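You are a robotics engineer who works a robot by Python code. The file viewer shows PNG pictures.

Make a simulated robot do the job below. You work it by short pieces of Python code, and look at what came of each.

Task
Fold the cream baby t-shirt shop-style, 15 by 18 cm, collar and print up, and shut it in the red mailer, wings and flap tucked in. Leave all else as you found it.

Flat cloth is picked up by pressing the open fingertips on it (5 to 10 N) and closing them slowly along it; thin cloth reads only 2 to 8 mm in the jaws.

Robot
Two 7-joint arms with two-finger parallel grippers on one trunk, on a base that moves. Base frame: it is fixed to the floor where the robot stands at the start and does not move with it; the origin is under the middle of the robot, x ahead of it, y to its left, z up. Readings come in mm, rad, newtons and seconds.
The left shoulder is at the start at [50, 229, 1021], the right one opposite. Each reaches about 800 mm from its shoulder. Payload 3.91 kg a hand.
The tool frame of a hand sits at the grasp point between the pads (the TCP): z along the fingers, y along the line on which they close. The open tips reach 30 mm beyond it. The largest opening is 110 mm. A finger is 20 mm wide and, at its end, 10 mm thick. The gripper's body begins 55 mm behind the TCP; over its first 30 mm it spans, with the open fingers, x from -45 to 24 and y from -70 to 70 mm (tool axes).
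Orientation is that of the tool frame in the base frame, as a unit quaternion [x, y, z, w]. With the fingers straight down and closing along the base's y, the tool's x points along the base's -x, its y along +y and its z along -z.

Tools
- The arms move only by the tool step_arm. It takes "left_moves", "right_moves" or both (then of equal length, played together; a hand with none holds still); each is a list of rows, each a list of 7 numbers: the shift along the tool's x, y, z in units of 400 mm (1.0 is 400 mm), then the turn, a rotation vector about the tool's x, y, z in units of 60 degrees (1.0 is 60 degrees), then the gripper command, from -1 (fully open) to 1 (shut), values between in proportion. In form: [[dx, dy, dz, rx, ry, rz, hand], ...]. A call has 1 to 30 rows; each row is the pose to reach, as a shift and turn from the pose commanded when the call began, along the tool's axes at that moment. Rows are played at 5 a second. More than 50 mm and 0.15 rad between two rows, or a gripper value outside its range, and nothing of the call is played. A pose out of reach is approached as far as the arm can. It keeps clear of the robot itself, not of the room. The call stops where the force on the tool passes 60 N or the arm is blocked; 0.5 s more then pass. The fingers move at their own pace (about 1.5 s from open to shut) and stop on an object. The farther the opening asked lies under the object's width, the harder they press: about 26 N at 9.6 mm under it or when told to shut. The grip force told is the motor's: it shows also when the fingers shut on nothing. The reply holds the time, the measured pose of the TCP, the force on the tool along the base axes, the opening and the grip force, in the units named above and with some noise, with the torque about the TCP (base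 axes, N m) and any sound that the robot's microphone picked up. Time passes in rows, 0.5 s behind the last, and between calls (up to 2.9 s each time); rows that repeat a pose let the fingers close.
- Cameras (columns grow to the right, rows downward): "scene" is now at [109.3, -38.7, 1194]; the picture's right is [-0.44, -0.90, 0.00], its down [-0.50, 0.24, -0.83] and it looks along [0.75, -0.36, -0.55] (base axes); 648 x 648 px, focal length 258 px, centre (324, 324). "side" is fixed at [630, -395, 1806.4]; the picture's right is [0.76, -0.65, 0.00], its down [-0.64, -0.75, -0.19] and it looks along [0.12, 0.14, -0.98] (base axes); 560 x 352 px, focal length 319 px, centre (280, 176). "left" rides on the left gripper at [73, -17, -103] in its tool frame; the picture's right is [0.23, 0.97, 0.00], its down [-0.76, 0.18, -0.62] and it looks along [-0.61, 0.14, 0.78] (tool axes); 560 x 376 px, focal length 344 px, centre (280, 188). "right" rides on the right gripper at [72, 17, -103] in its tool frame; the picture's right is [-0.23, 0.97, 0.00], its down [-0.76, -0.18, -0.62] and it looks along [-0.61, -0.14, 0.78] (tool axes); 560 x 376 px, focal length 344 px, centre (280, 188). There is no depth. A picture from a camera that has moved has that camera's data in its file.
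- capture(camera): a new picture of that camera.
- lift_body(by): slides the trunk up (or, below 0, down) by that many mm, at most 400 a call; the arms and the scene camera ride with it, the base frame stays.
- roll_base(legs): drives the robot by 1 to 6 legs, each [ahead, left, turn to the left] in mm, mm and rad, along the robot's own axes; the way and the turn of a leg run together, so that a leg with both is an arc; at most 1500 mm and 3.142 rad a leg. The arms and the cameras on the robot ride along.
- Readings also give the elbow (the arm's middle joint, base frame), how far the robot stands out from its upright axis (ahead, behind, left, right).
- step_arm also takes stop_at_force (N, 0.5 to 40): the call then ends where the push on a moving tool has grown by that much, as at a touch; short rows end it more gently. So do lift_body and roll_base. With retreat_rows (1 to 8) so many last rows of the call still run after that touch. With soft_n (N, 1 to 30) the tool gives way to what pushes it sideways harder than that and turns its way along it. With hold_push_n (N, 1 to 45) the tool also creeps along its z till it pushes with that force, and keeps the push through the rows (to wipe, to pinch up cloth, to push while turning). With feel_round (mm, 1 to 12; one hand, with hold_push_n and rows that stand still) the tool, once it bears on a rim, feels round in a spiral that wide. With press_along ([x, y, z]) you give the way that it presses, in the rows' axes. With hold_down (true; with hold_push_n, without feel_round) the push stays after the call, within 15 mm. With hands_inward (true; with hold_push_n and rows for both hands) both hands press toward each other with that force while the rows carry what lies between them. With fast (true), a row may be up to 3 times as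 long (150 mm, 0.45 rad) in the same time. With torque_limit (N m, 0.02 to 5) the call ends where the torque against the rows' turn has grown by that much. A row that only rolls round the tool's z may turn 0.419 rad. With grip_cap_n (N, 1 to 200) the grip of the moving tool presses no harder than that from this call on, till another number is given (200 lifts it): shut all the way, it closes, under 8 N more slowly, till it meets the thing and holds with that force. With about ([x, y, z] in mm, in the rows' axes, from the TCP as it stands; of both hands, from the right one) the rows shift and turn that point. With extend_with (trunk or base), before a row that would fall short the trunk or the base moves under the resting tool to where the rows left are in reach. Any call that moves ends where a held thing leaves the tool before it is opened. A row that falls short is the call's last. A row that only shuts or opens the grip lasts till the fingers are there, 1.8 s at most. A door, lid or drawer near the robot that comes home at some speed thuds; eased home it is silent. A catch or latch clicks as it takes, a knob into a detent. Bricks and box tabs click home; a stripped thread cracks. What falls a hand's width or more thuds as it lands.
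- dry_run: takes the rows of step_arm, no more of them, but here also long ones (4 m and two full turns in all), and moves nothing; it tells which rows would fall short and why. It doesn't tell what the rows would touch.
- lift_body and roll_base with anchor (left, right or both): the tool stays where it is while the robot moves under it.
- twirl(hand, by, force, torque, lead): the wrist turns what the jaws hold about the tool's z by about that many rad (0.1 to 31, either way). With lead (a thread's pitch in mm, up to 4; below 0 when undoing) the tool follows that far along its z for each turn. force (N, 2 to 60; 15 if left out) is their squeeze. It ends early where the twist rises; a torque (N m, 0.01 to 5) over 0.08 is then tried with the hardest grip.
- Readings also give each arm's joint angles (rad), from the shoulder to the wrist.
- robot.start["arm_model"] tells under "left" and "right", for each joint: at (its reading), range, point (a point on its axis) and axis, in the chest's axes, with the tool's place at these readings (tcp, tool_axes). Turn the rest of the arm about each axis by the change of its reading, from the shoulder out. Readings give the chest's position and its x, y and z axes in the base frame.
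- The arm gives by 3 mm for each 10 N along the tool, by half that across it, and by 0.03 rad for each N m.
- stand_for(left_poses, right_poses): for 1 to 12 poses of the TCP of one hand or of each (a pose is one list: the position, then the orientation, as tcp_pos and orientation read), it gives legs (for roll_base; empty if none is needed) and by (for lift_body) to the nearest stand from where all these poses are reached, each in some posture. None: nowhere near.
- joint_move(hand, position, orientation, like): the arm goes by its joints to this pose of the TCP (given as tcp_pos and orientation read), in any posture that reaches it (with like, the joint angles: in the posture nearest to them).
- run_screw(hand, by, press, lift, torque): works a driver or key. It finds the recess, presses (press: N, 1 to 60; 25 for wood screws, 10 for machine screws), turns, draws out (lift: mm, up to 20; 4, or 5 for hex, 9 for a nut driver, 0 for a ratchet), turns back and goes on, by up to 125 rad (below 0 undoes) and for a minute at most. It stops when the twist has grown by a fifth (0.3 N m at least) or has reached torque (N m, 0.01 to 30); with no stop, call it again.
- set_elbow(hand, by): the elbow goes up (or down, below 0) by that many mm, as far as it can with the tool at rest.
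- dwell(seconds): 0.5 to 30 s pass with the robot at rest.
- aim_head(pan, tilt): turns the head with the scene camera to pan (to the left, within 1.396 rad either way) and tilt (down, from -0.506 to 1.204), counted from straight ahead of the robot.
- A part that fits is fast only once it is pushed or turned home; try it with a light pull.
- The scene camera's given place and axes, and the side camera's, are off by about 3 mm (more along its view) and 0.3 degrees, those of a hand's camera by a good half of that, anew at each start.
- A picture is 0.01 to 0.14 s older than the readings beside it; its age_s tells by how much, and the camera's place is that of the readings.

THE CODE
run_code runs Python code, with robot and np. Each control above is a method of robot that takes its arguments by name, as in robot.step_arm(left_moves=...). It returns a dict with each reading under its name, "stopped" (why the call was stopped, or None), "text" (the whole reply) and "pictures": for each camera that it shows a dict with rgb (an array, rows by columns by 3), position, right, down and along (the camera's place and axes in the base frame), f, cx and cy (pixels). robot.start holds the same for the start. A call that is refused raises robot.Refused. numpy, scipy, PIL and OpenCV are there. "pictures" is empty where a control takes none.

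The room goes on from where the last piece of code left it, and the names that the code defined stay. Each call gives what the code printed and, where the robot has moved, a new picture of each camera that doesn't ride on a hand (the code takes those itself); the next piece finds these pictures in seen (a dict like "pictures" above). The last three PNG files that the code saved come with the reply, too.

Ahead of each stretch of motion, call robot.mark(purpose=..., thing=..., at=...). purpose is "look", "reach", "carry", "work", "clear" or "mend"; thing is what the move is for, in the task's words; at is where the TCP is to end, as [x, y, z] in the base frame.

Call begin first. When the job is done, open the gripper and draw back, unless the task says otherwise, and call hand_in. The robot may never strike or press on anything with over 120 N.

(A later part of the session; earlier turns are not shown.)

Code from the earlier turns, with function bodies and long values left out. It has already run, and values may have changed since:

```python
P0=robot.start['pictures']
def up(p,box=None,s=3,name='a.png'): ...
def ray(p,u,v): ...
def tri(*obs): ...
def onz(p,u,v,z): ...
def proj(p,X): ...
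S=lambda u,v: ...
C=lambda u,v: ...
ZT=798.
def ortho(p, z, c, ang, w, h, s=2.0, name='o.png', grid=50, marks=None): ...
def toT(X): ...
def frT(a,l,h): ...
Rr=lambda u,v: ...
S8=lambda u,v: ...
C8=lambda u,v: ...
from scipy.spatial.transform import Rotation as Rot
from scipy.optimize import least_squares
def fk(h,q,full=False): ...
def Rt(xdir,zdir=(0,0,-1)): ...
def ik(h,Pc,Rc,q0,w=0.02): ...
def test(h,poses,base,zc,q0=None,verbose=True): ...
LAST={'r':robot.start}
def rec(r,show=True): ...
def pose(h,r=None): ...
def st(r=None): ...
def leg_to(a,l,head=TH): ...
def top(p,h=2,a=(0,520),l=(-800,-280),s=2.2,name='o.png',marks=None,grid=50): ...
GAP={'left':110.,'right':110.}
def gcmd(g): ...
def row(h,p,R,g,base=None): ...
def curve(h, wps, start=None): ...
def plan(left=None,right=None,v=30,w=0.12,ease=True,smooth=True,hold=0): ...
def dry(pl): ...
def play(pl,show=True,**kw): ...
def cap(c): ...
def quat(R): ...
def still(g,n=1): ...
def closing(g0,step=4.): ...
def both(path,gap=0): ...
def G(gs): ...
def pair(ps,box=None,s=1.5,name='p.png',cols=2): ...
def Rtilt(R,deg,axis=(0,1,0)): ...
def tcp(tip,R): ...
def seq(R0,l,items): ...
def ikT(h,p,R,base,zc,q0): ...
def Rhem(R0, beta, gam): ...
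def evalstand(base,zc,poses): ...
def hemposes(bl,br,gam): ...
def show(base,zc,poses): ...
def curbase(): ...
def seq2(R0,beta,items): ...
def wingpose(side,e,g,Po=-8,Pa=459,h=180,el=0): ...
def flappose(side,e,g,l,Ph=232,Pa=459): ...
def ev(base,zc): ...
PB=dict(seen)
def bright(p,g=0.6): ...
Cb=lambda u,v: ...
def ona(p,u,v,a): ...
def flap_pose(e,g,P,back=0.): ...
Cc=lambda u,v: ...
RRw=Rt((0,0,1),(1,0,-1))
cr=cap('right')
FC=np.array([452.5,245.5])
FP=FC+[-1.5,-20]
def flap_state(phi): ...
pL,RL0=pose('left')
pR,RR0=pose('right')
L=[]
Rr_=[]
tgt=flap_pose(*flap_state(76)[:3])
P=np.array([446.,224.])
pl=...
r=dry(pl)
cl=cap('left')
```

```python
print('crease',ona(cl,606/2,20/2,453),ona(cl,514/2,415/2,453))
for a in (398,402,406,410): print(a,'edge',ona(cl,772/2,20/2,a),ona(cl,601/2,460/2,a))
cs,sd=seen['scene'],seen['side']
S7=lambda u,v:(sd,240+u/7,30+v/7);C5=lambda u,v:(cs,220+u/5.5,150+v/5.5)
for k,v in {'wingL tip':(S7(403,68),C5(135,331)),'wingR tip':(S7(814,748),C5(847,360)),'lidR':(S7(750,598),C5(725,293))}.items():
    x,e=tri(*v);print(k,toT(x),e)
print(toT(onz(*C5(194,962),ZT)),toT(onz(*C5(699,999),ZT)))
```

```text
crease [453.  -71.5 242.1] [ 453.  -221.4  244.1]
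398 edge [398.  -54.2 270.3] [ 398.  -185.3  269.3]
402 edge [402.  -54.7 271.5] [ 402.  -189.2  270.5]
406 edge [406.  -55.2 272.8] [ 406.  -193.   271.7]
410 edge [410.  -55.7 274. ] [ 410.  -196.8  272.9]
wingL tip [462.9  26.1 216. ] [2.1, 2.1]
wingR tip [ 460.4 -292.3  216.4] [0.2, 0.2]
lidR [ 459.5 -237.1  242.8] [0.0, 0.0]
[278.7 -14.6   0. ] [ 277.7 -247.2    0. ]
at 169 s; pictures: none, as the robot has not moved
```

```python
print('star',toT(tri((P0['side'],160+235/4,20+565/4),(PB['scene'],283,378))[0]),'collar tip',toT(tri((P0['side'],160+388/4,20+548/4),(PB['scene'],150+648/4,150+750/4))[0]))
for u,v in ((797,476),(815,466),(835,446),(860,414),(881,378)):
    q=ona(*Cb(u,v),462);print('wing x,n',round(q[2]-64),round(-236.5-q[1]))
WC={'left':np.array([454.,-25.,207.]),'right':np.array([458.,-241.,209.])}
SG={'left':1.,'right':-1.}
def wing_tool(side,e,g,Q,s,el=0.):
    # Q: contact point on the outer pad, s: its distance behind the fingertip; e yaw (hand outward), el pitch down
    o=np.array([0,SG[side],0]);er=np.radians(e)
    z=np.array([np.cos(er),0,0])-np.sin(er)*o;u=np.cos(er)*o+np.array([np.sin(er),0,0])
    z=z*np.cos(np.radians(el))+np.array([0,0,-np.sin(np.radians(el))])
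    x=np.cross(u,z);x=x if x[2]>0 else -x
    R=Rt(x,z);return (tcp(np.array(Q)+s*z-u*g/2,R),R,g)
def wingQ(side,psi):
    o=np.array([0,SG[side],0]);p=np.radians(psi);f=np.array([-1.,0,0])
    return WC[side]+55*(np.cos(p)*o+np.sin(p)*f)+3*(np.sin(p)*o-np.cos(p)*f)
def wing_start(side,back,extra=9):
    u=np.array([0.7071,0.7071*SG[side],0])
    return wing_tool(side,45,52+extra,wingQ(side,0)+extra*u,45-back)
robot.mark(purpose='reach',thing='mailer wings',at=frT(*wing_start('right',0)[0]).tolist())
rec(robot.step_arm(right_moves=G([26]),grip_cap_n=200),False);GAP['right']=26.
pR,_=pose('right')
pl=plan(left=[((335,-60,228),Rt((0,0.8,0.6),(1,-0.2,0)),74),wing_start('left',62)],
        right=[(pR+[-12,-6,48],Rt((0,0,1),(1,0.1,-0.8)),32),wing_start('right',62)],v=26,w=0.135);r=dry(pl)
if 'every row is in reach' in r['text']:
    play(pl)
    cl,cr=cap('left'),cap('right');up(cl,None,2,'l.png');up(cr,None,2,'r.png')
```

```text
star [ 107.5 -125.1   29.8] collar tip [ 219.9 -168.9   31. ]
wing x,n 3 6
wing x,n 12 18
wing x,n 28 30
wing x,n 52 45
wing x,n 78 56
dry: 16 rows; every row is in reach
t 173.6 stopped None | chest [-291.1 -244.3  286.2] base [220.4, -128.3, -0.205]
  left [408.3  47.8 206.5] x [0.0, 0.0, 1.0] z [0.71, -0.71, 0.0] F [ 0.3 -0.1 -0.3] gap 62.7 grip 0.1 q [1.66, 0.79, -2.08, 0.98, -2.44, -0.74, 1.08]
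  right [ 411.9 -315.4  208.9] x [-0.0, -0.0, 1.0] z [0.71, 0.7, 0.0] F [-2.6 -1.2  0. ] gap 61.6 grip 0.0 q [1.28, 0.54, -1.33, 1.22, -0.27, 0.13, -1.56]
  >> left joints allow a turn about the tool's z of: [4.189, -2.094]
  >> right joints allow a turn about the tool's z of: [5.76, -2.094]
  >> stops so far: 1
at 174 s; pictures: scene, side, l.png, r.png
```

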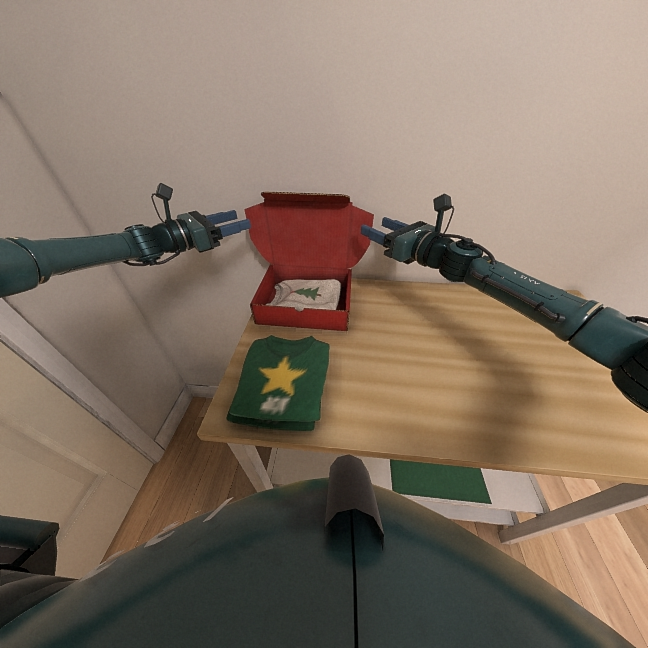

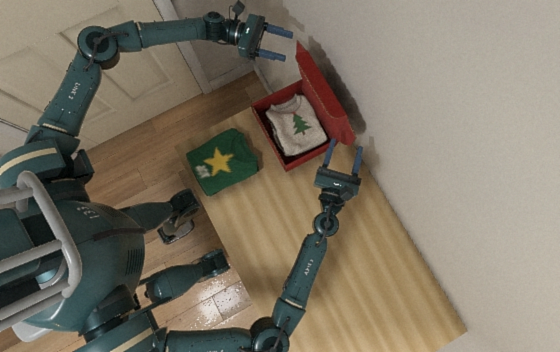

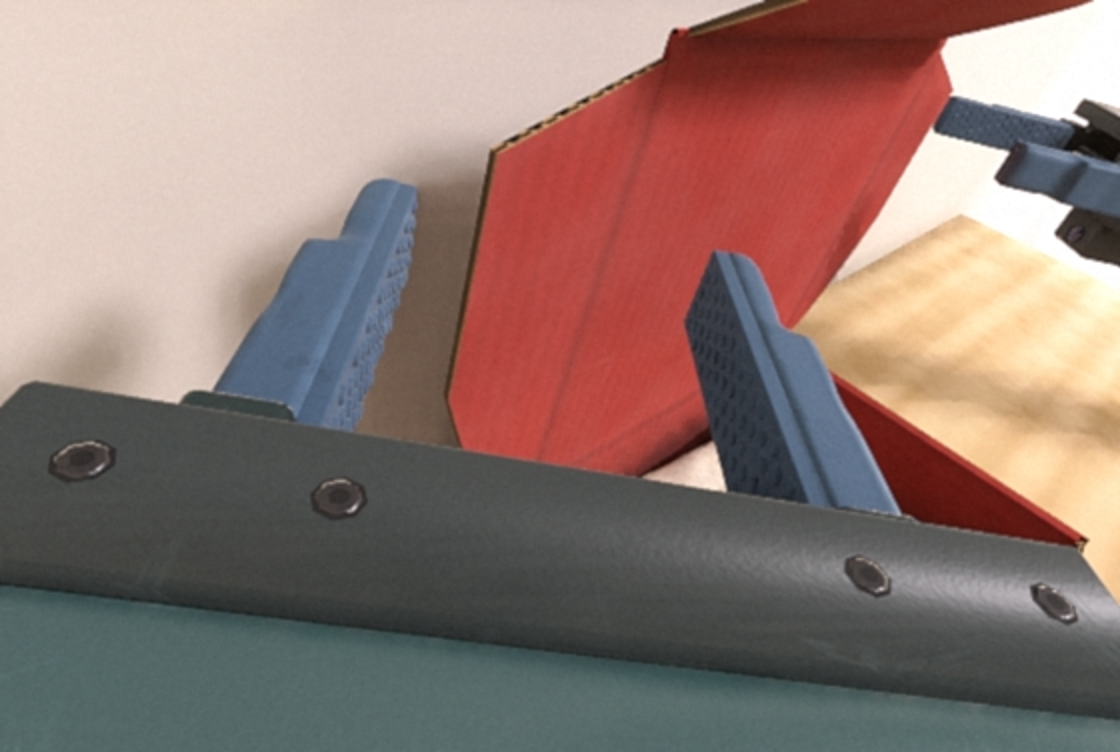

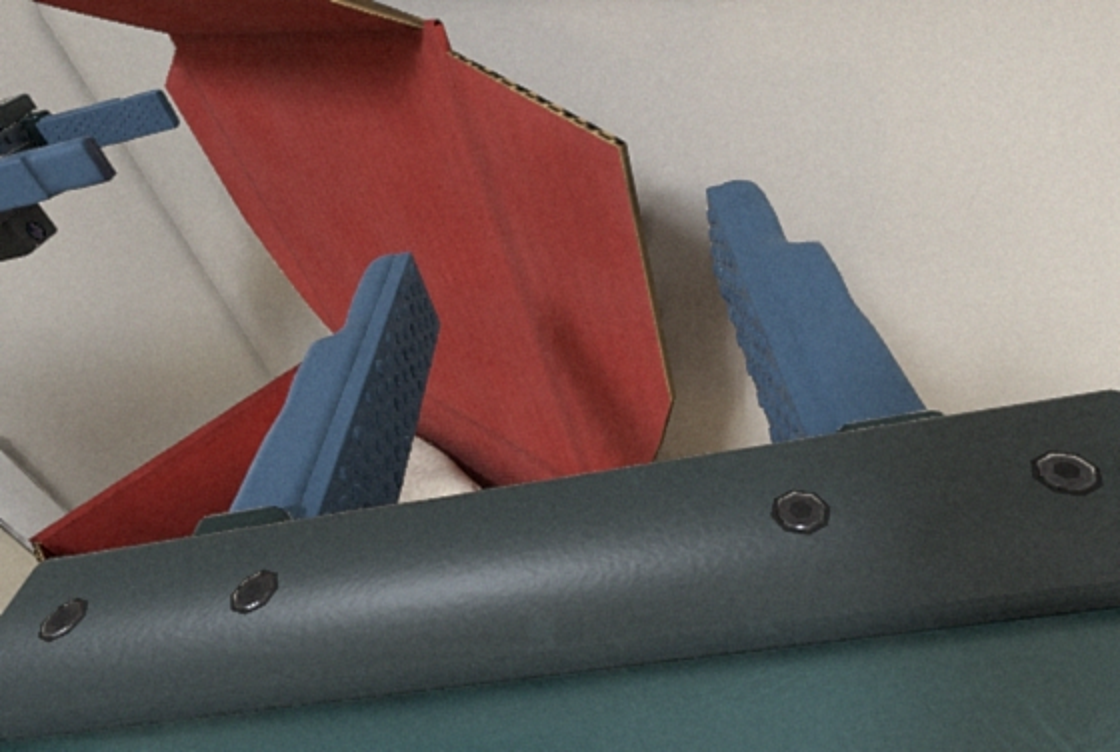

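```python
def fit(cam,obs):
    def f(t):
        R=Rot.from_rotvec([0,t[4],t[3]]).as_matrix()
        return np.concatenate([proj(cam,frT(*(R@(np.array(X,float))+t[:3])))-np.array(uv)/2 for X,uv in obs])
    s=least_squares(f,[460,-132,207,0,0]);R=Rot.from_rotvec([0,s.x[4],s.x[3]]).as_matrix()
    print('fit',s.x[:3],np.degrees(s.x[3:]),'res',np.round(s.fun,1));return lambda X:R@np.array(X,float)+s.x[:3]
# lid coordinates: origin on the inner face, middle, 143 mm above the hinge
fl=fit(cl,[((0,159.3,9),(495,152)),((0,160,-66),(448,397)),((0,104.5,28),(664,59)),((0,-159.3,9),(950,90)),((-181,-116.5,-143),(1086,541))])
fr=fit(cr,[((0,-159.3,9),(622,148)),((0,-160,-66),(671,401)),((0,-104.5,28),(447,53)),((0,159.3,9),(166,84)),((-181,116.5,-143),(33,541))])
print('L crease',fl((0,104.5,0)),'edge',fl((0,159.5,0)),'hinge',fl((0,104.5,-143)))
print('R crease',fr((0,-104.5,0)),'edge',fr((0,-159.5,0)),'hinge',fr((0,-104.5,-143)))
print('L crease seen',ona(cl,612/2,225/2,fl((0,104.5,0))[0]),'R crease seen',ona(cr,500/2,215/2,fr((0,-104.5,0))[0]))
```

```text
fit [ 456.  -132.4  211.6] [-0.1 -0.1] res [-0.3 -1.  -0.3  0.3  0.8  0.5 -0.4  1.1  0.1 -0.4]
fit [ 455.4 -136.8  216.2] [-0.5 -1.1] res [-0.  -0.3  0.8  0.1 -0.5  0.2  0.   1.  -0.2 -0.8]
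L crease [456.2 -27.9 211.6] edge [456.2  27.1 211.6] hinge [456.4 -27.9  68.6]
R crease [ 454.5 -241.3  216.2] edge [ 454.1 -296.3  216.2] hinge [ 457.2 -241.3   73.2]
L crease seen [456.2 -27.  191.7] R crease seen [ 454.5 -242.3  199.1]
at 174 s; pictures: none, as the robot has not moved
```

```python
from scipy.optimize import brentq
WC={'left':np.array([456.2,-27.6,209.5]),'right':np.array([454.5,-241.6,214.])}
SS=45.5
def wing_state(psi):
    p=np.radians(psi);Qa=-55*np.sin(p)+3*np.cos(p);Qo=55*np.cos(p)+3*np.sin(p)
    gof=lambda e:(Qo-SS*np.sin(e)+14)/np.cos(e)
    fa=lambda e:Qa+SS*np.cos(e)-gof(e)*np.sin(e)+1.5
    e=brentq(fa,0,1.0) if fa(0)>0 else 0.
    return np.degrees(e),max(gof(e),14.)
psis=[0,3,7,12,18,24,30,36,42,48,54,60,66,72,78,84,90,94,97]
print([tuple(np.round(wing_state(p),1).tolist()) for p in psis])
def wing_row(side,psi): e,g=wing_state(psi);return wing_tool(side,e,g,wingQ(side,psi),SS)
app=plan(left=[wing_start('left',0)],right=[wing_start('right',0)],v=16)
fold={h:[wing_row(h,p) for p in psis] for h in ('left','right')}
b,zc=curbase()
for h in fold:
    q=np.array(LAST['r'][h+'_joint angles'])
    for k,(p,R,g) in enumerate(fold[h]):
        q,e,er,mg=ikT(h,p,R,b,zc,q)
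        if k%4==0 or k==len(psis)-1: print(h,psis[k],p,np.round(q,2).tolist(),round(e,1),round(mg,2))
r=dry({h:app[h]+fold[h] for h in fold})
```

```text
[(44.9, 52.1), (42.5, 52.0), (39.4, 51.9), (35.6, 51.6), (31.0, 51.1), (26.6, 50.4), (22.2, 49.6), (17.8, 48.7), (13.6, 47.5), (9.4, 46.2), (5.2, 44.8), (1.1, 43.2), (0.0, 39.1), (0.0, 33.8), (0.0, 28.4), (0.0, 22.7), (0.0, 17.0), (0.0, 14.0), (0.0, 14.0)]
left 0 [451.8  -2.  209.5] [1.63, 0.57, -2.12, 0.74, -2.37, -0.75, 1.12] 0.0 0.45
left 18 [442.2  -4.2 209.5] [1.58, 0.73, -1.86, 1.12, -2.06, -0.31, 0.6] 0.0 0.7
left 42 [431.1 -11.5 209.5] [1.34, 0.76, -1.45, 1.37, -0.34, -0.37, -1.37] 0.0 1.11
left 66 [422.7 -22.  209.5] [1.24, 0.68, -1.31, 1.46, -0.24, -0.74, -1.6] 0.0 1.05
left 90 [416.7 -33.1 209.5] [1.23, 0.67, -1.31, 1.49, -0.24, -0.78, -1.61] 0.0 1.02
left 97 [416.7 -38.3 209.5] [1.24, 0.66, -1.31, 1.49, -0.24, -0.79, -1.61] 0.0 1.02
right 0 [ 450.1 -267.2  214. ] [1.32, 0.31, -1.28, 0.92, -0.39, 0.21, -1.5] 0.0 0.71
right 18 [ 440.5 -265.   214. ] [1.36, 0.36, -1.44, 1.15, -0.31, -0.25, -1.46] 0.0 0.76
right 42 [ 429.4 -257.7  214. ] [1.31, 0.27, -1.38, 1.25, -0.24, -0.72, -1.61] 0.0 0.67
right 66 [ 421.  -247.2  214. ] [1.32, 0.14, -1.4, 1.19, -0.27, -1.03, -1.6] 0.0 0.54
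right 90 [ 415.  -236.1  214. ] [1.32, 0.12, -1.42, 1.2, -0.26, -1.06, -1.6] 0.0 0.52
right 97 [ 415.  -230.9  214. ] [1.33, 0.1, -1.42, 1.18, -0.26, -1.06, -1.59] 0.0 0.5
dry: 26 rows; left hand would fall short: row 19, 20, 21, 22, 23, 24, 25, 26 (row 19: the arm would meet the robot's body; short by 3.0 mm and 0.052 rad; another posture of the arm reaches the last pose; with extend_with the robot looks for a place from which the rows are in reach)
at 174 s; pictures: scene, side
```

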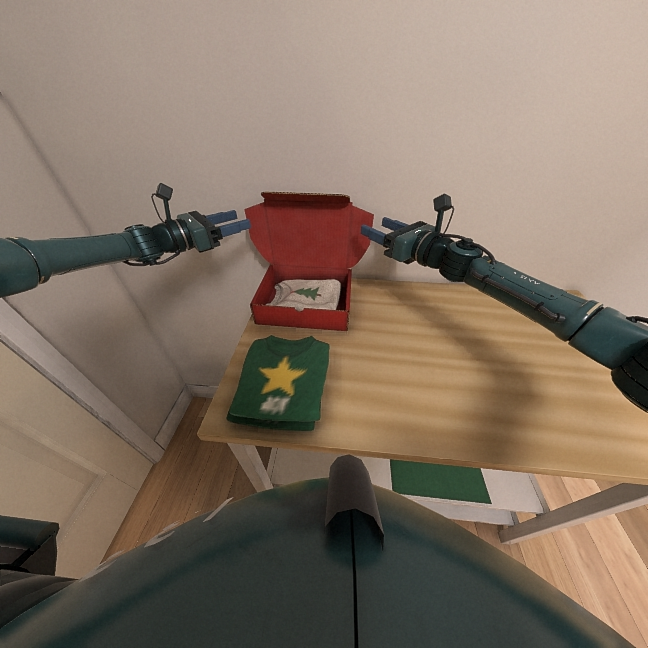

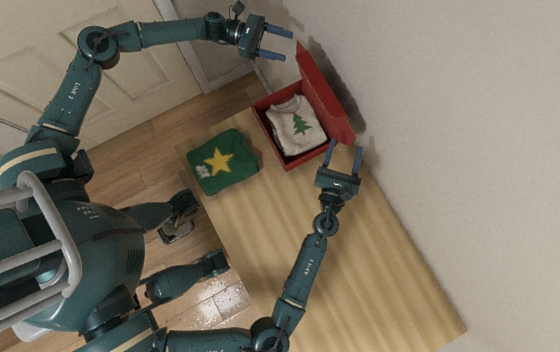

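```python
print({k:v for k,v in r.items() if k not in('pictures','text')})
print('elbows',toT(LAST['r']['left_elbow']),toT(LAST['r']['right_elbow']))
dry({'left':app['left']+fold['left']})
for el in (-12,-6,6,12):
    L=[wing_tool('left',*wing_state(p),wingQ('left',p),SS,el=el) for p in psis]
    u=np.array([0.7071,0.7071,0])
    a_=plan(left=[wing_tool('left',45,61,wingQ('left',0)+9*u,45,el=el)],v=16)['left']
    print(el,end=' ');dry({'left':a_+L})
```

```text
{'stopped': None, 'left hand would fall short': "row 19, 20, 21, 22, 23, 24, 25, 26 (row 19: the arm would meet the robot's body; short by 3.0 mm and 0.052 rad; another posture of the arm reaches the last pose; with extend_with the robot looks for a place from which the rows are in reach)"}
elbows [-12.3 194.2 297.1] [  26.  -614.4  212.8]
dry: 26 rows; left hand would fall short: row 19, 20, 21, 22, 23, 24, 25, 26 (row 19: the arm would meet the robot's body; short by 3.0 mm and 0.052 rad; another posture of the arm reaches the last pose; with extend_with the robot looks for a place from which the rows are in reach)
-12 dry: 26 rows; every row is in reach
-6 dry: 26 rows; left hand would fall short: row 22, 23, 24, 25, 26 (row 22: the arm would meet the robot's body; short by 3.0 mm and 0.0 rad; another posture of the arm reaches the last pose; with extend_with the robot looks for a place from which the rows are in reach)
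6 dry: 26 rows; left hand would fall short: row 18, 19, 20, 21, 22, 23, 24, 25, 26 (row 18: joint 5 at its end (1 is at the shoulder); short by 3.0 mm and 0.052 rad; another posture of the arm reaches the last pose; with extend_with the robot looks for a place from which the rows are in reach)
12 dry: 26 rows; left hand would fall short: row 19, 20, 21, 22, 23, 24, 25, 26 (row 19: joint 5 at its end (1 is at the shoulder); short by 4.0 mm and 0.087 rad; another posture of the arm reaches the last pose; with extend_with the robot looks for a place from which the rows are in reach)
at 174 s; pictures: scene, side
```

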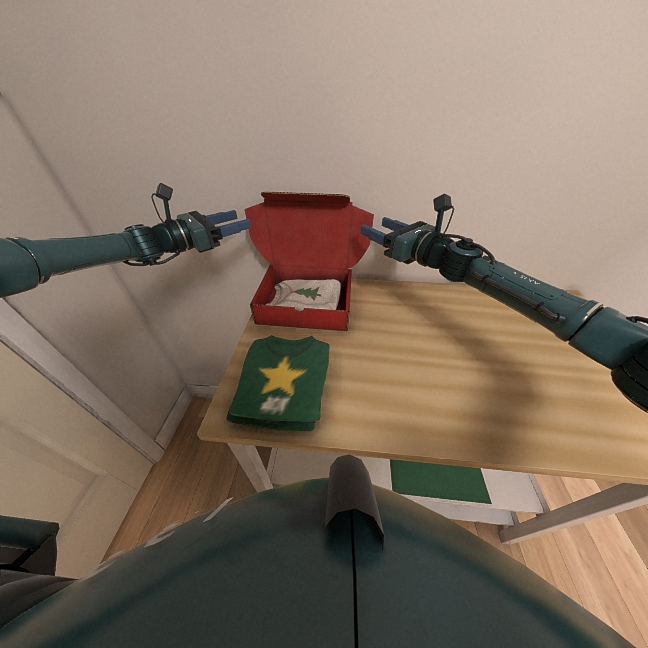

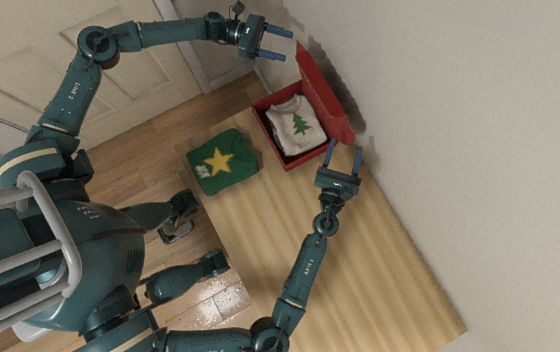

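```python
def wing_state(psi):
    p=np.radians(psi);Qa=-55*np.sin(p)+3*np.cos(p);Qo=55*np.cos(p)+3*np.sin(p)
    gof=lambda e:(Qo-SS*np.sin(e)+14)/np.cos(e)
    fa=lambda e:Qa+SS*np.cos(e)-gof(e)*np.sin(e)+1.5
    e=brentq(fa,0,1.0) if fa(0)>0 else np.radians(np.interp(psi,[62,82,97],[0,0,-8.5]))
    return np.degrees(e),max(gof(e),15.)
EL={'left':-14.,'right':0.}
def wing_row(side,psi): e,g=wing_state(psi);return wing_tool(side,e,g,wingQ(side,psi),SS,el=EL[side])
def wing_in(side):
    return wing_tool(side,45,61,wingQ(side,0)+9*np.array([0.7071,0.7071*SG[side],0]),45,el=EL[side])
def arc(th,x=141,n=54.6):
    t=np.radians(th);return np.array([-(x*np.cos(t)+n*np.sin(t)),0,x*np.sin(t)-n*np.cos(t)])
def low_row(side,th,g=15.,da=0.):
    t=np.radians(th);o=np.array([0,SG[side],0]);n=np.array([-np.sin(t),0,-np.cos(t)])
    u=o*np.cos(np.radians(8.5))+n*np.sin(np.radians(8.5))
    el=np.radians(np.interp(th,[35,75,90],[6,0,EL[side]]));z=np.array([np.cos(el),0,-np.sin(el)]);z-=u*(z@u);z/=np.linalg.norm(z)
    x=np.cross(u,z);x=x if x[2]>0 else -x;R=Rt(x,z)
    Q=wingQ(side,97)+arc(th)-arc(90)+[da,0,0]
    return (tcp(Q+SS*z-u*g/2,R),R,g)
app=plan(left=[wing_in('left')],right=[wing_in('right')],v=16)
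fold={h:[wing_row(h,p) for p in psis] for h in ('left','right')}
low={h:[low_row(h,t) for t in np.arange(86,34,-4.)] for h in fold}
print(fold['left'][-1][0],low_row('left',90)[0],low['left'][-1][0],low['right'][-1][0])
dry({h:app[h]+fold[h] for h in fold});r=dry({h:app[h]+fold[h]+low[h] for h in fold})
```

```text
[417.4 -37.6 213.2] [417.2 -36.5 213.3] [327.2 -37.5 111.5] [ 325.5 -231.7  116. ]
dry: 26 rows; every row is in reach
dry: 39 rows; every row is in reach
at 174 s; pictures: scene, side
```

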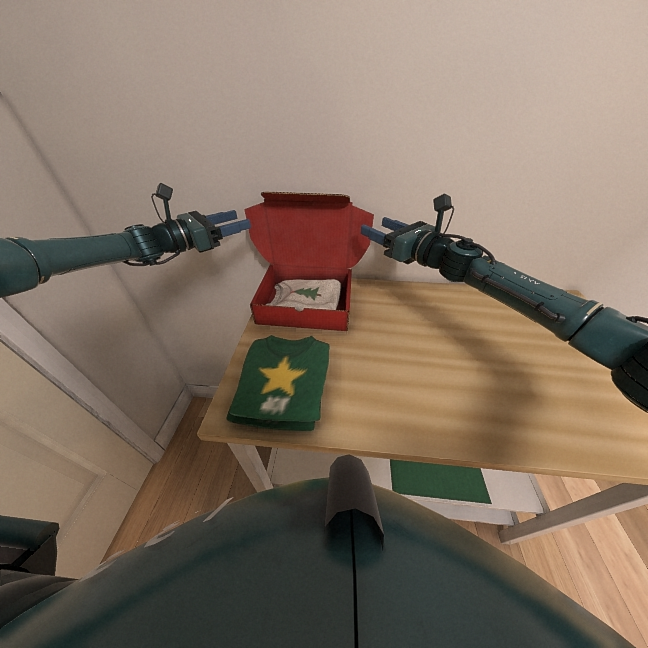

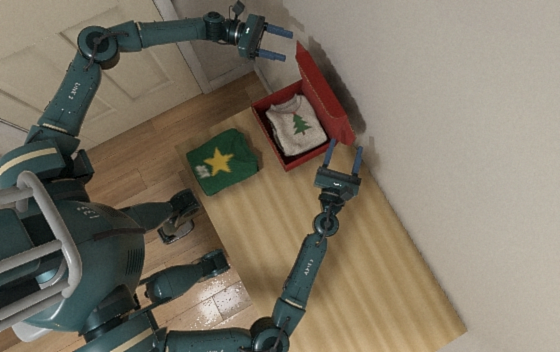

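```python
robot.mark(purpose='reach',thing='mailer wings',at=frT(*app['right'][-1][0]).tolist())
r=play(app,stop_at_force=5)
if r['stopped'] is None:
    robot.mark(purpose='work',thing='mailer wings',at=frT(*fold['right'][-1][0]).tolist())
    pre={h:[wing_tool(h,45,56,wingQ(h,0)+4*np.array([0.7071,0.7071*SG[h],0]),45.3,el=EL[h])] for h in fold}
    play({h:pre[h]+fold[h] for h in fold},stop_at_force=20)
cl,cr=cap('left'),cap('right');pair([cl,cr],None,1.3);up(cap('side'),(240,30,380,190),7,'b.png')
```

```text
t 176.8 stopped None | chest [-291.  -244.3  286.2] base [220.4, -128.3, -0.205]
  left [453.9   2.4 213.8] x [-0.17, 0.17, 0.97] z [0.69, -0.69, 0.24] F [ 0.3 -0.1 -0.6] gap 62.7 grip 0.0 q [1.46, 0.52, -1.9, 0.58, -2.29, -0.91, 0.97]
  right [ 452.8 -270.4  214.5] x [-0.0, 0.0, 1.0] z [0.71, 0.71, 0.0] F [-2.6 -0.9  0.3] gap 61.6 grip 0.0 q [1.33, 0.3, -1.31, 0.89, -0.29, 0.23, -1.58]
  >> left joints allow a turn about the tool's z of: [4.014, -2.094]
  >> right joints allow a turn about the tool's z of: [5.585, -1.92]
  >> stops so far: 1
t 181.5 stopped None | chest [-290.8 -244.3  288.1] base [220.4, -128.3, -0.205]
  left [418.3 -38.  213. ] x [-0.24, -0.04, 0.97] z [0.96, 0.14, 0.24] F [ 0.4  2.  -0.8] gap 16.7 grip 0.9 q [1.05, 0.52, -1.13, 1.38, -0.74, -0.9, -1.45]
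  right [ 415.8 -232.2  213.5] x [0.0, 0.0, 1.0] z [0.99, -0.14, 0.0] F [-2.  -3.6  0.7] gap 16.3 grip 0.7 q [1.31, 0.0, -1.38, 1.07, -0.31, -1.19, -1.6]
  >> left joints allow a turn about the tool's z of: [2.269, -5.411]
  >> right joints allow a turn about the tool's z of: [4.189, -2.094]
  >> stops so far: 1
at 182 s; pictures: scene, side, p.png, b.png
```

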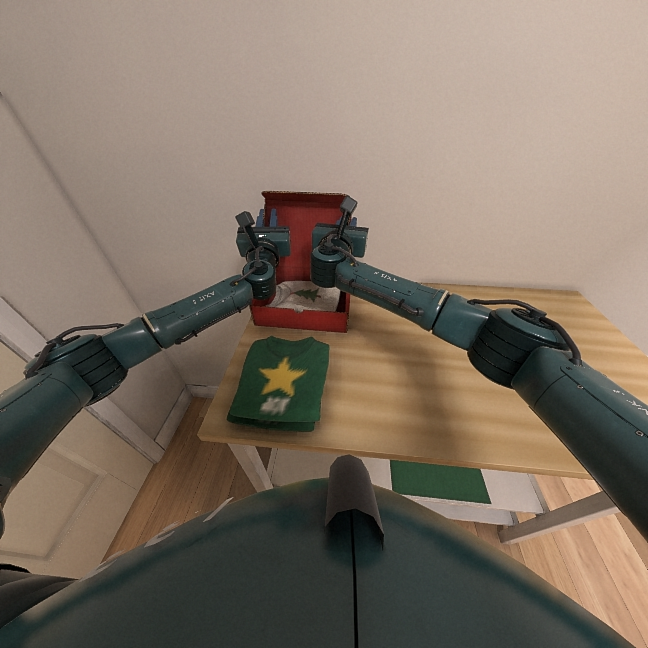

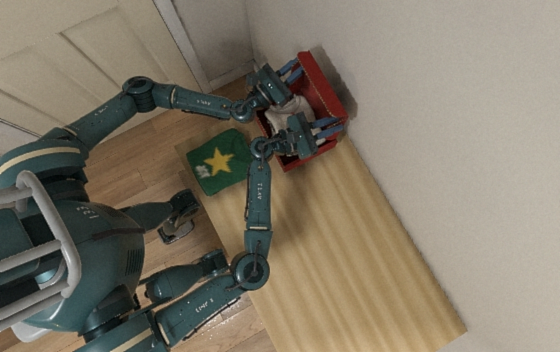

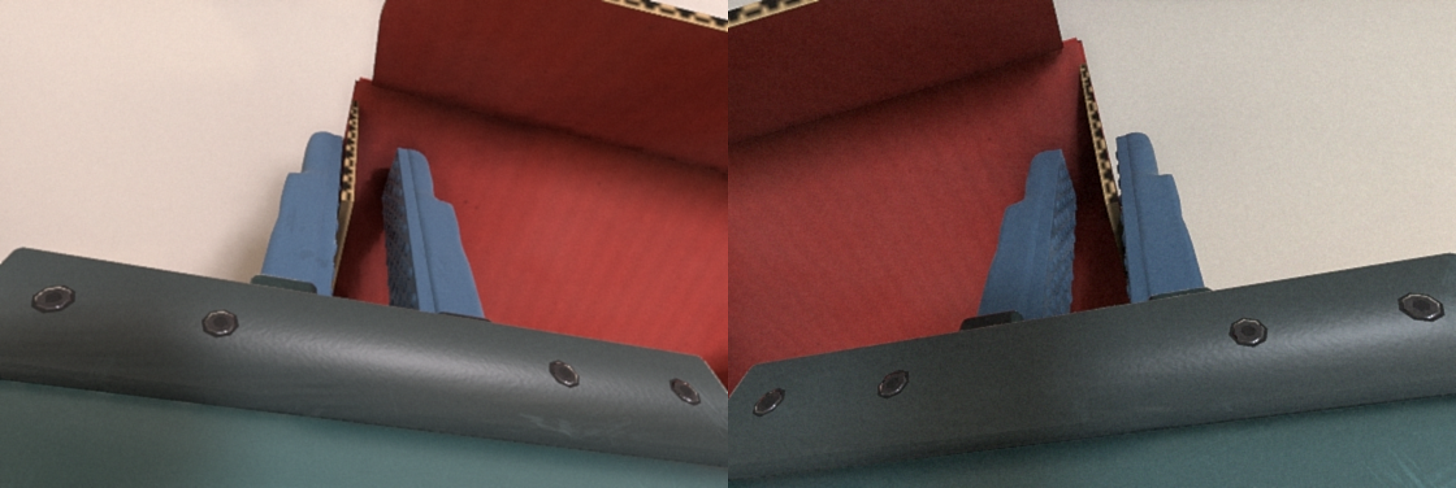

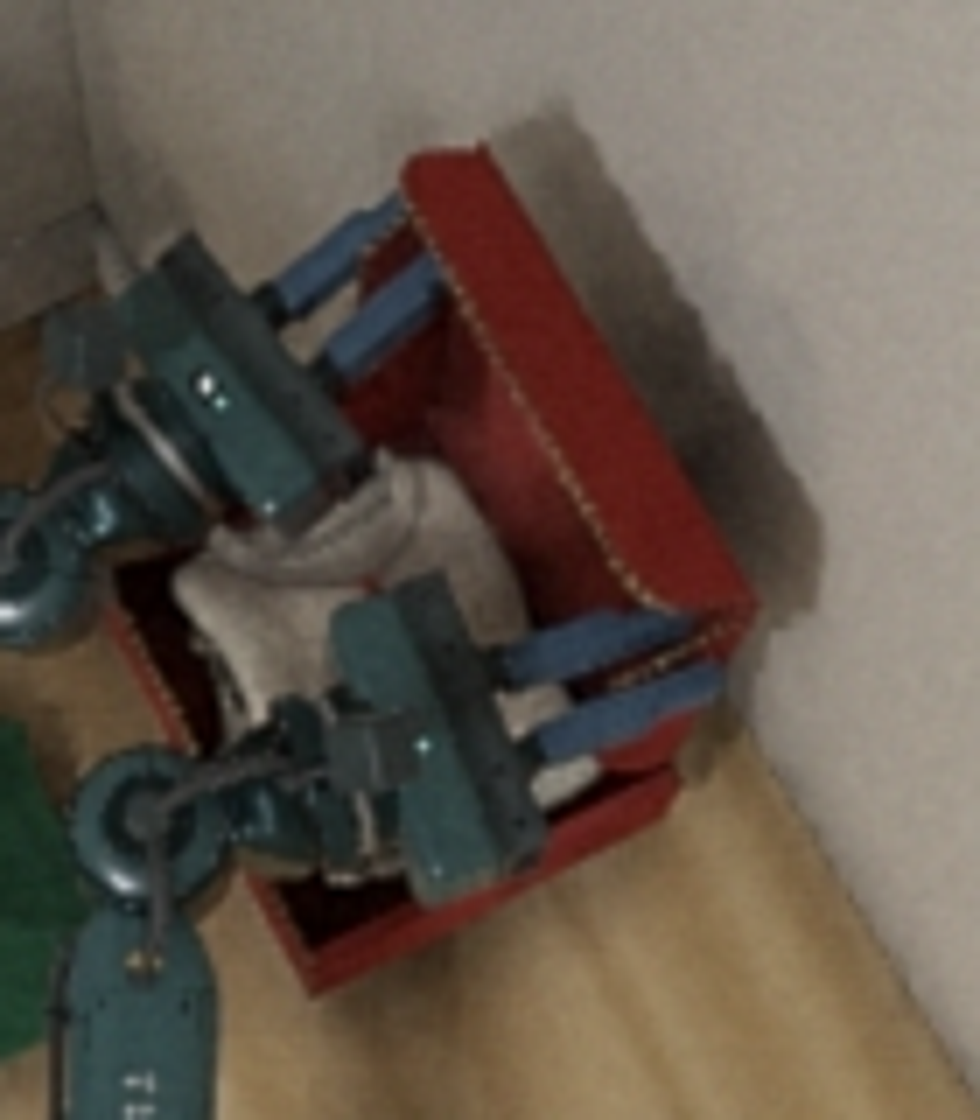

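```python
def lowplan(ths,g=16.5,da=0.): return {h:[low_row(h,t,g,da) for t in ths] for h in ('left','right')}
pl=lowplan([89,87,84,81,78,75,72,69,66,63,61,60]);r=dry(pl)
robot.mark(purpose='work',thing='mailer lid',at=frT(*low_row('right',35)[0]).tolist())
play(pl,stop_at_force=15)
cl,cr=cap('left'),cap('right');pair([cl,cr],None,1.3);up(cap('side'),(230,50,370,190),7,'b.png');up(cap('scene'),(220,190,400,350),5.5,'c.png')
```

```text
dry: 12 rows; every row is in reach
t 185.5 stopped None | chest [-290.9 -244.5  288.2] base [220.4, -128.3, -0.205]
  left [354.  -37.3 163.2] x [0.03, 0.08, 1.0] z [0.99, 0.12, -0.04] F [0.7 1.6 0.7] gap 16.7 grip 0.7 q [0.95, 0.68, -1.11, 1.73, -0.35, -1.05, -1.64]
  right [ 353.1 -231.3  167.7] x [0.03, -0.08, 1.0] z [0.99, -0.12, -0.04] F [-1.1 -2.6  1.4] gap 16.3 grip 0.9 q [1.19, 0.1, -1.42, 1.37, -0.34, -1.36, -1.53]
  >> left joints allow a turn about the tool's z of: [2.269, -3.491]
  >> right joints allow a turn about the tool's z of: [4.189, -2.269]
  >> stops so far: 1
at 186 s; pictures: scene, side, p.png, b.png, c.png
```

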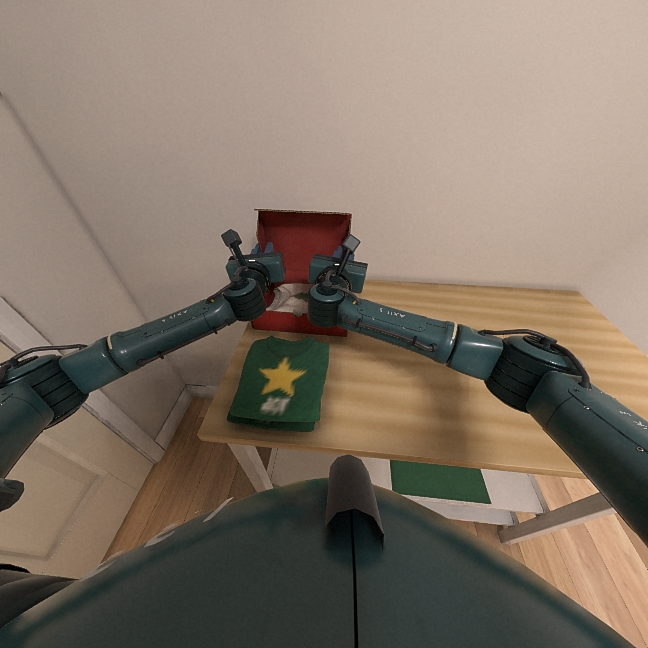

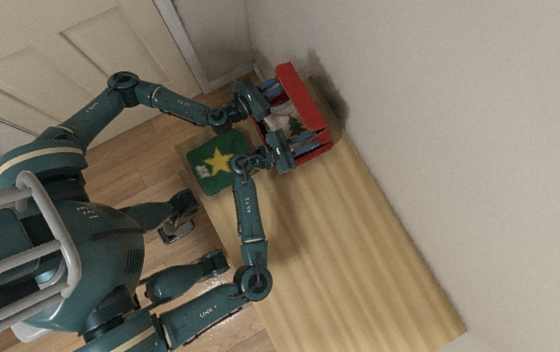

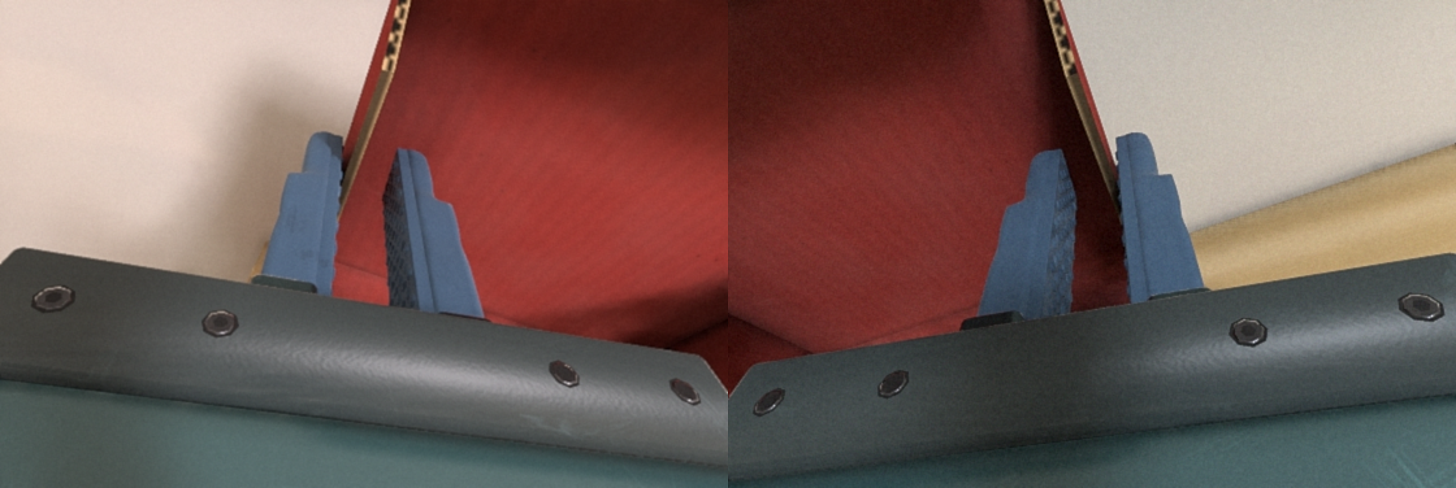

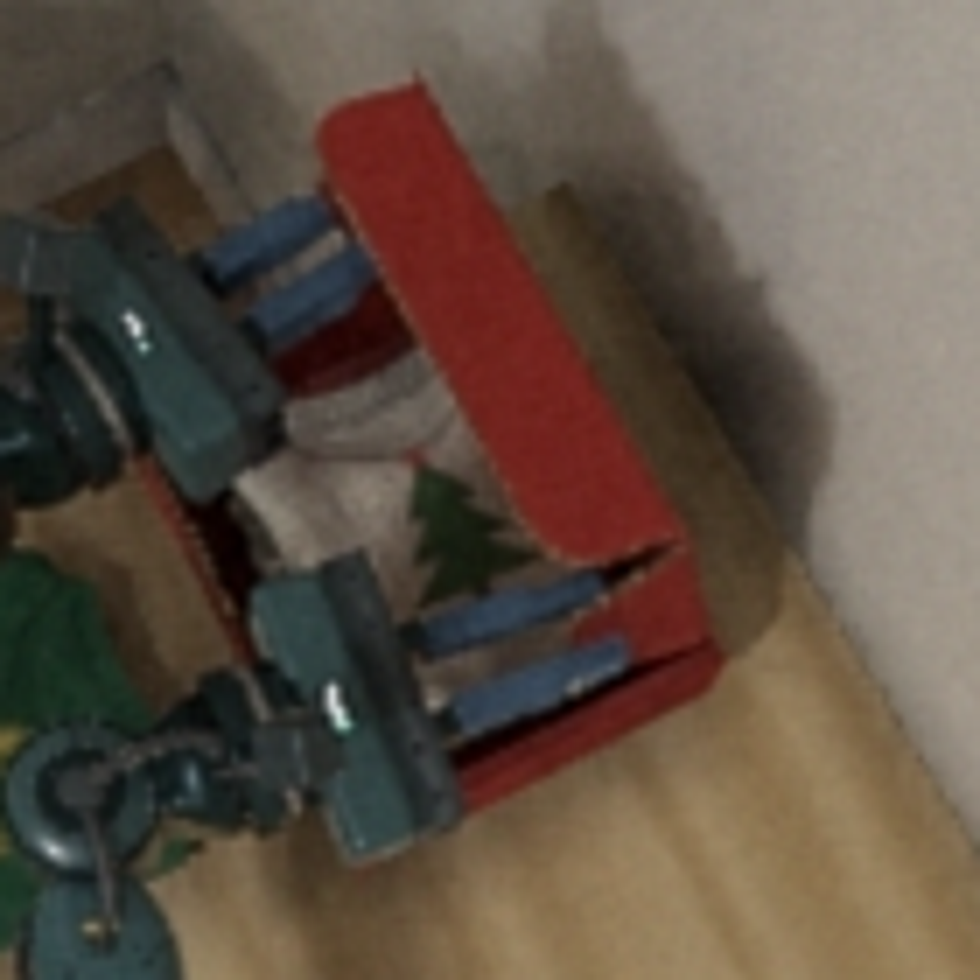

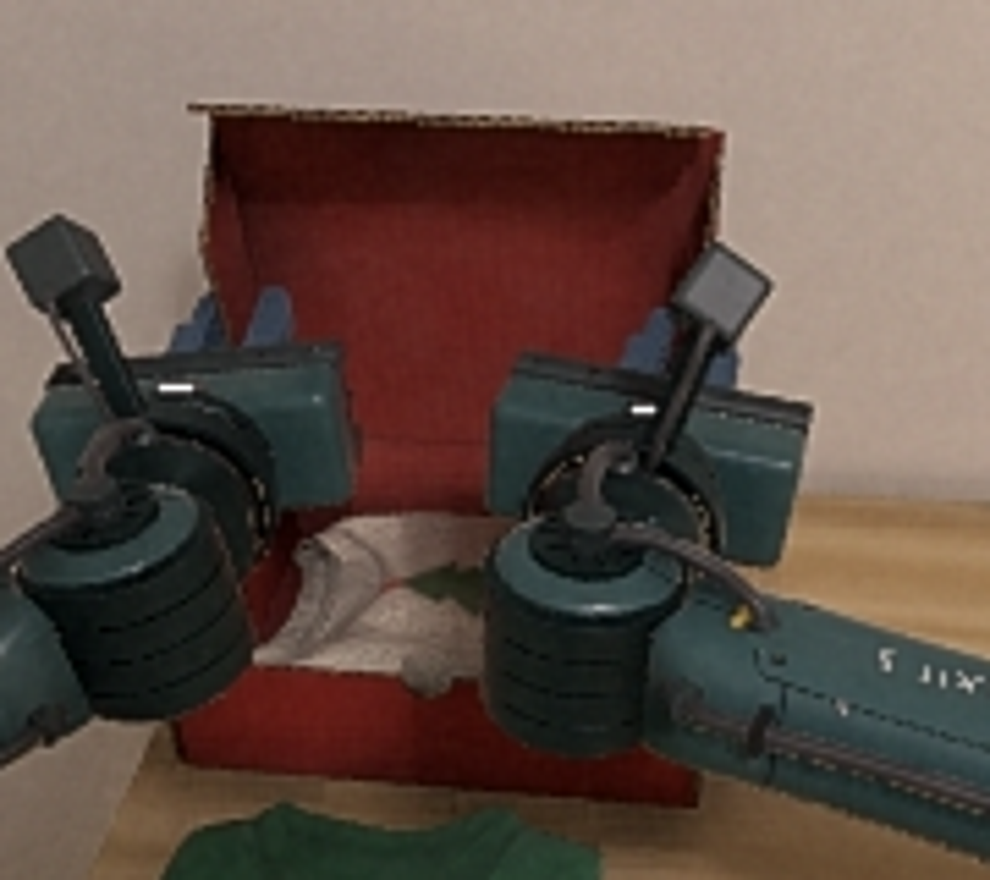

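```python
print(WC,SG,SS)
pS=cap('scene'); pD=cap('side'); pL=cap('left'); pR=cap('right')
```

```text
{'left': array([456.2, -27.6, 209.5]), 'right': array([ 454.5, -241.6,  214. ])} {'left': 1.0, 'right': -1.0} 45.5
at 186 s; pictures: none, as the robot has not moved
```

```python
up(pS,(170,130,420,400),4.5,'s.png')
pair([bright(pL,0.8),bright(pR,0.8)],None,1.7,'p.png')
u,v=proj(pD,frT(380,-132,80));print(u,v)
up(pD,(int(u)-80,int(v)-70,int(u)+80,int(v)+70),7,'d.png');print(int(u)-80,int(v)-70)
```

```text
296.3477294111676 118.49594735953178
216 48
at 186 s; pictures: s.png, p.png, d.png
```

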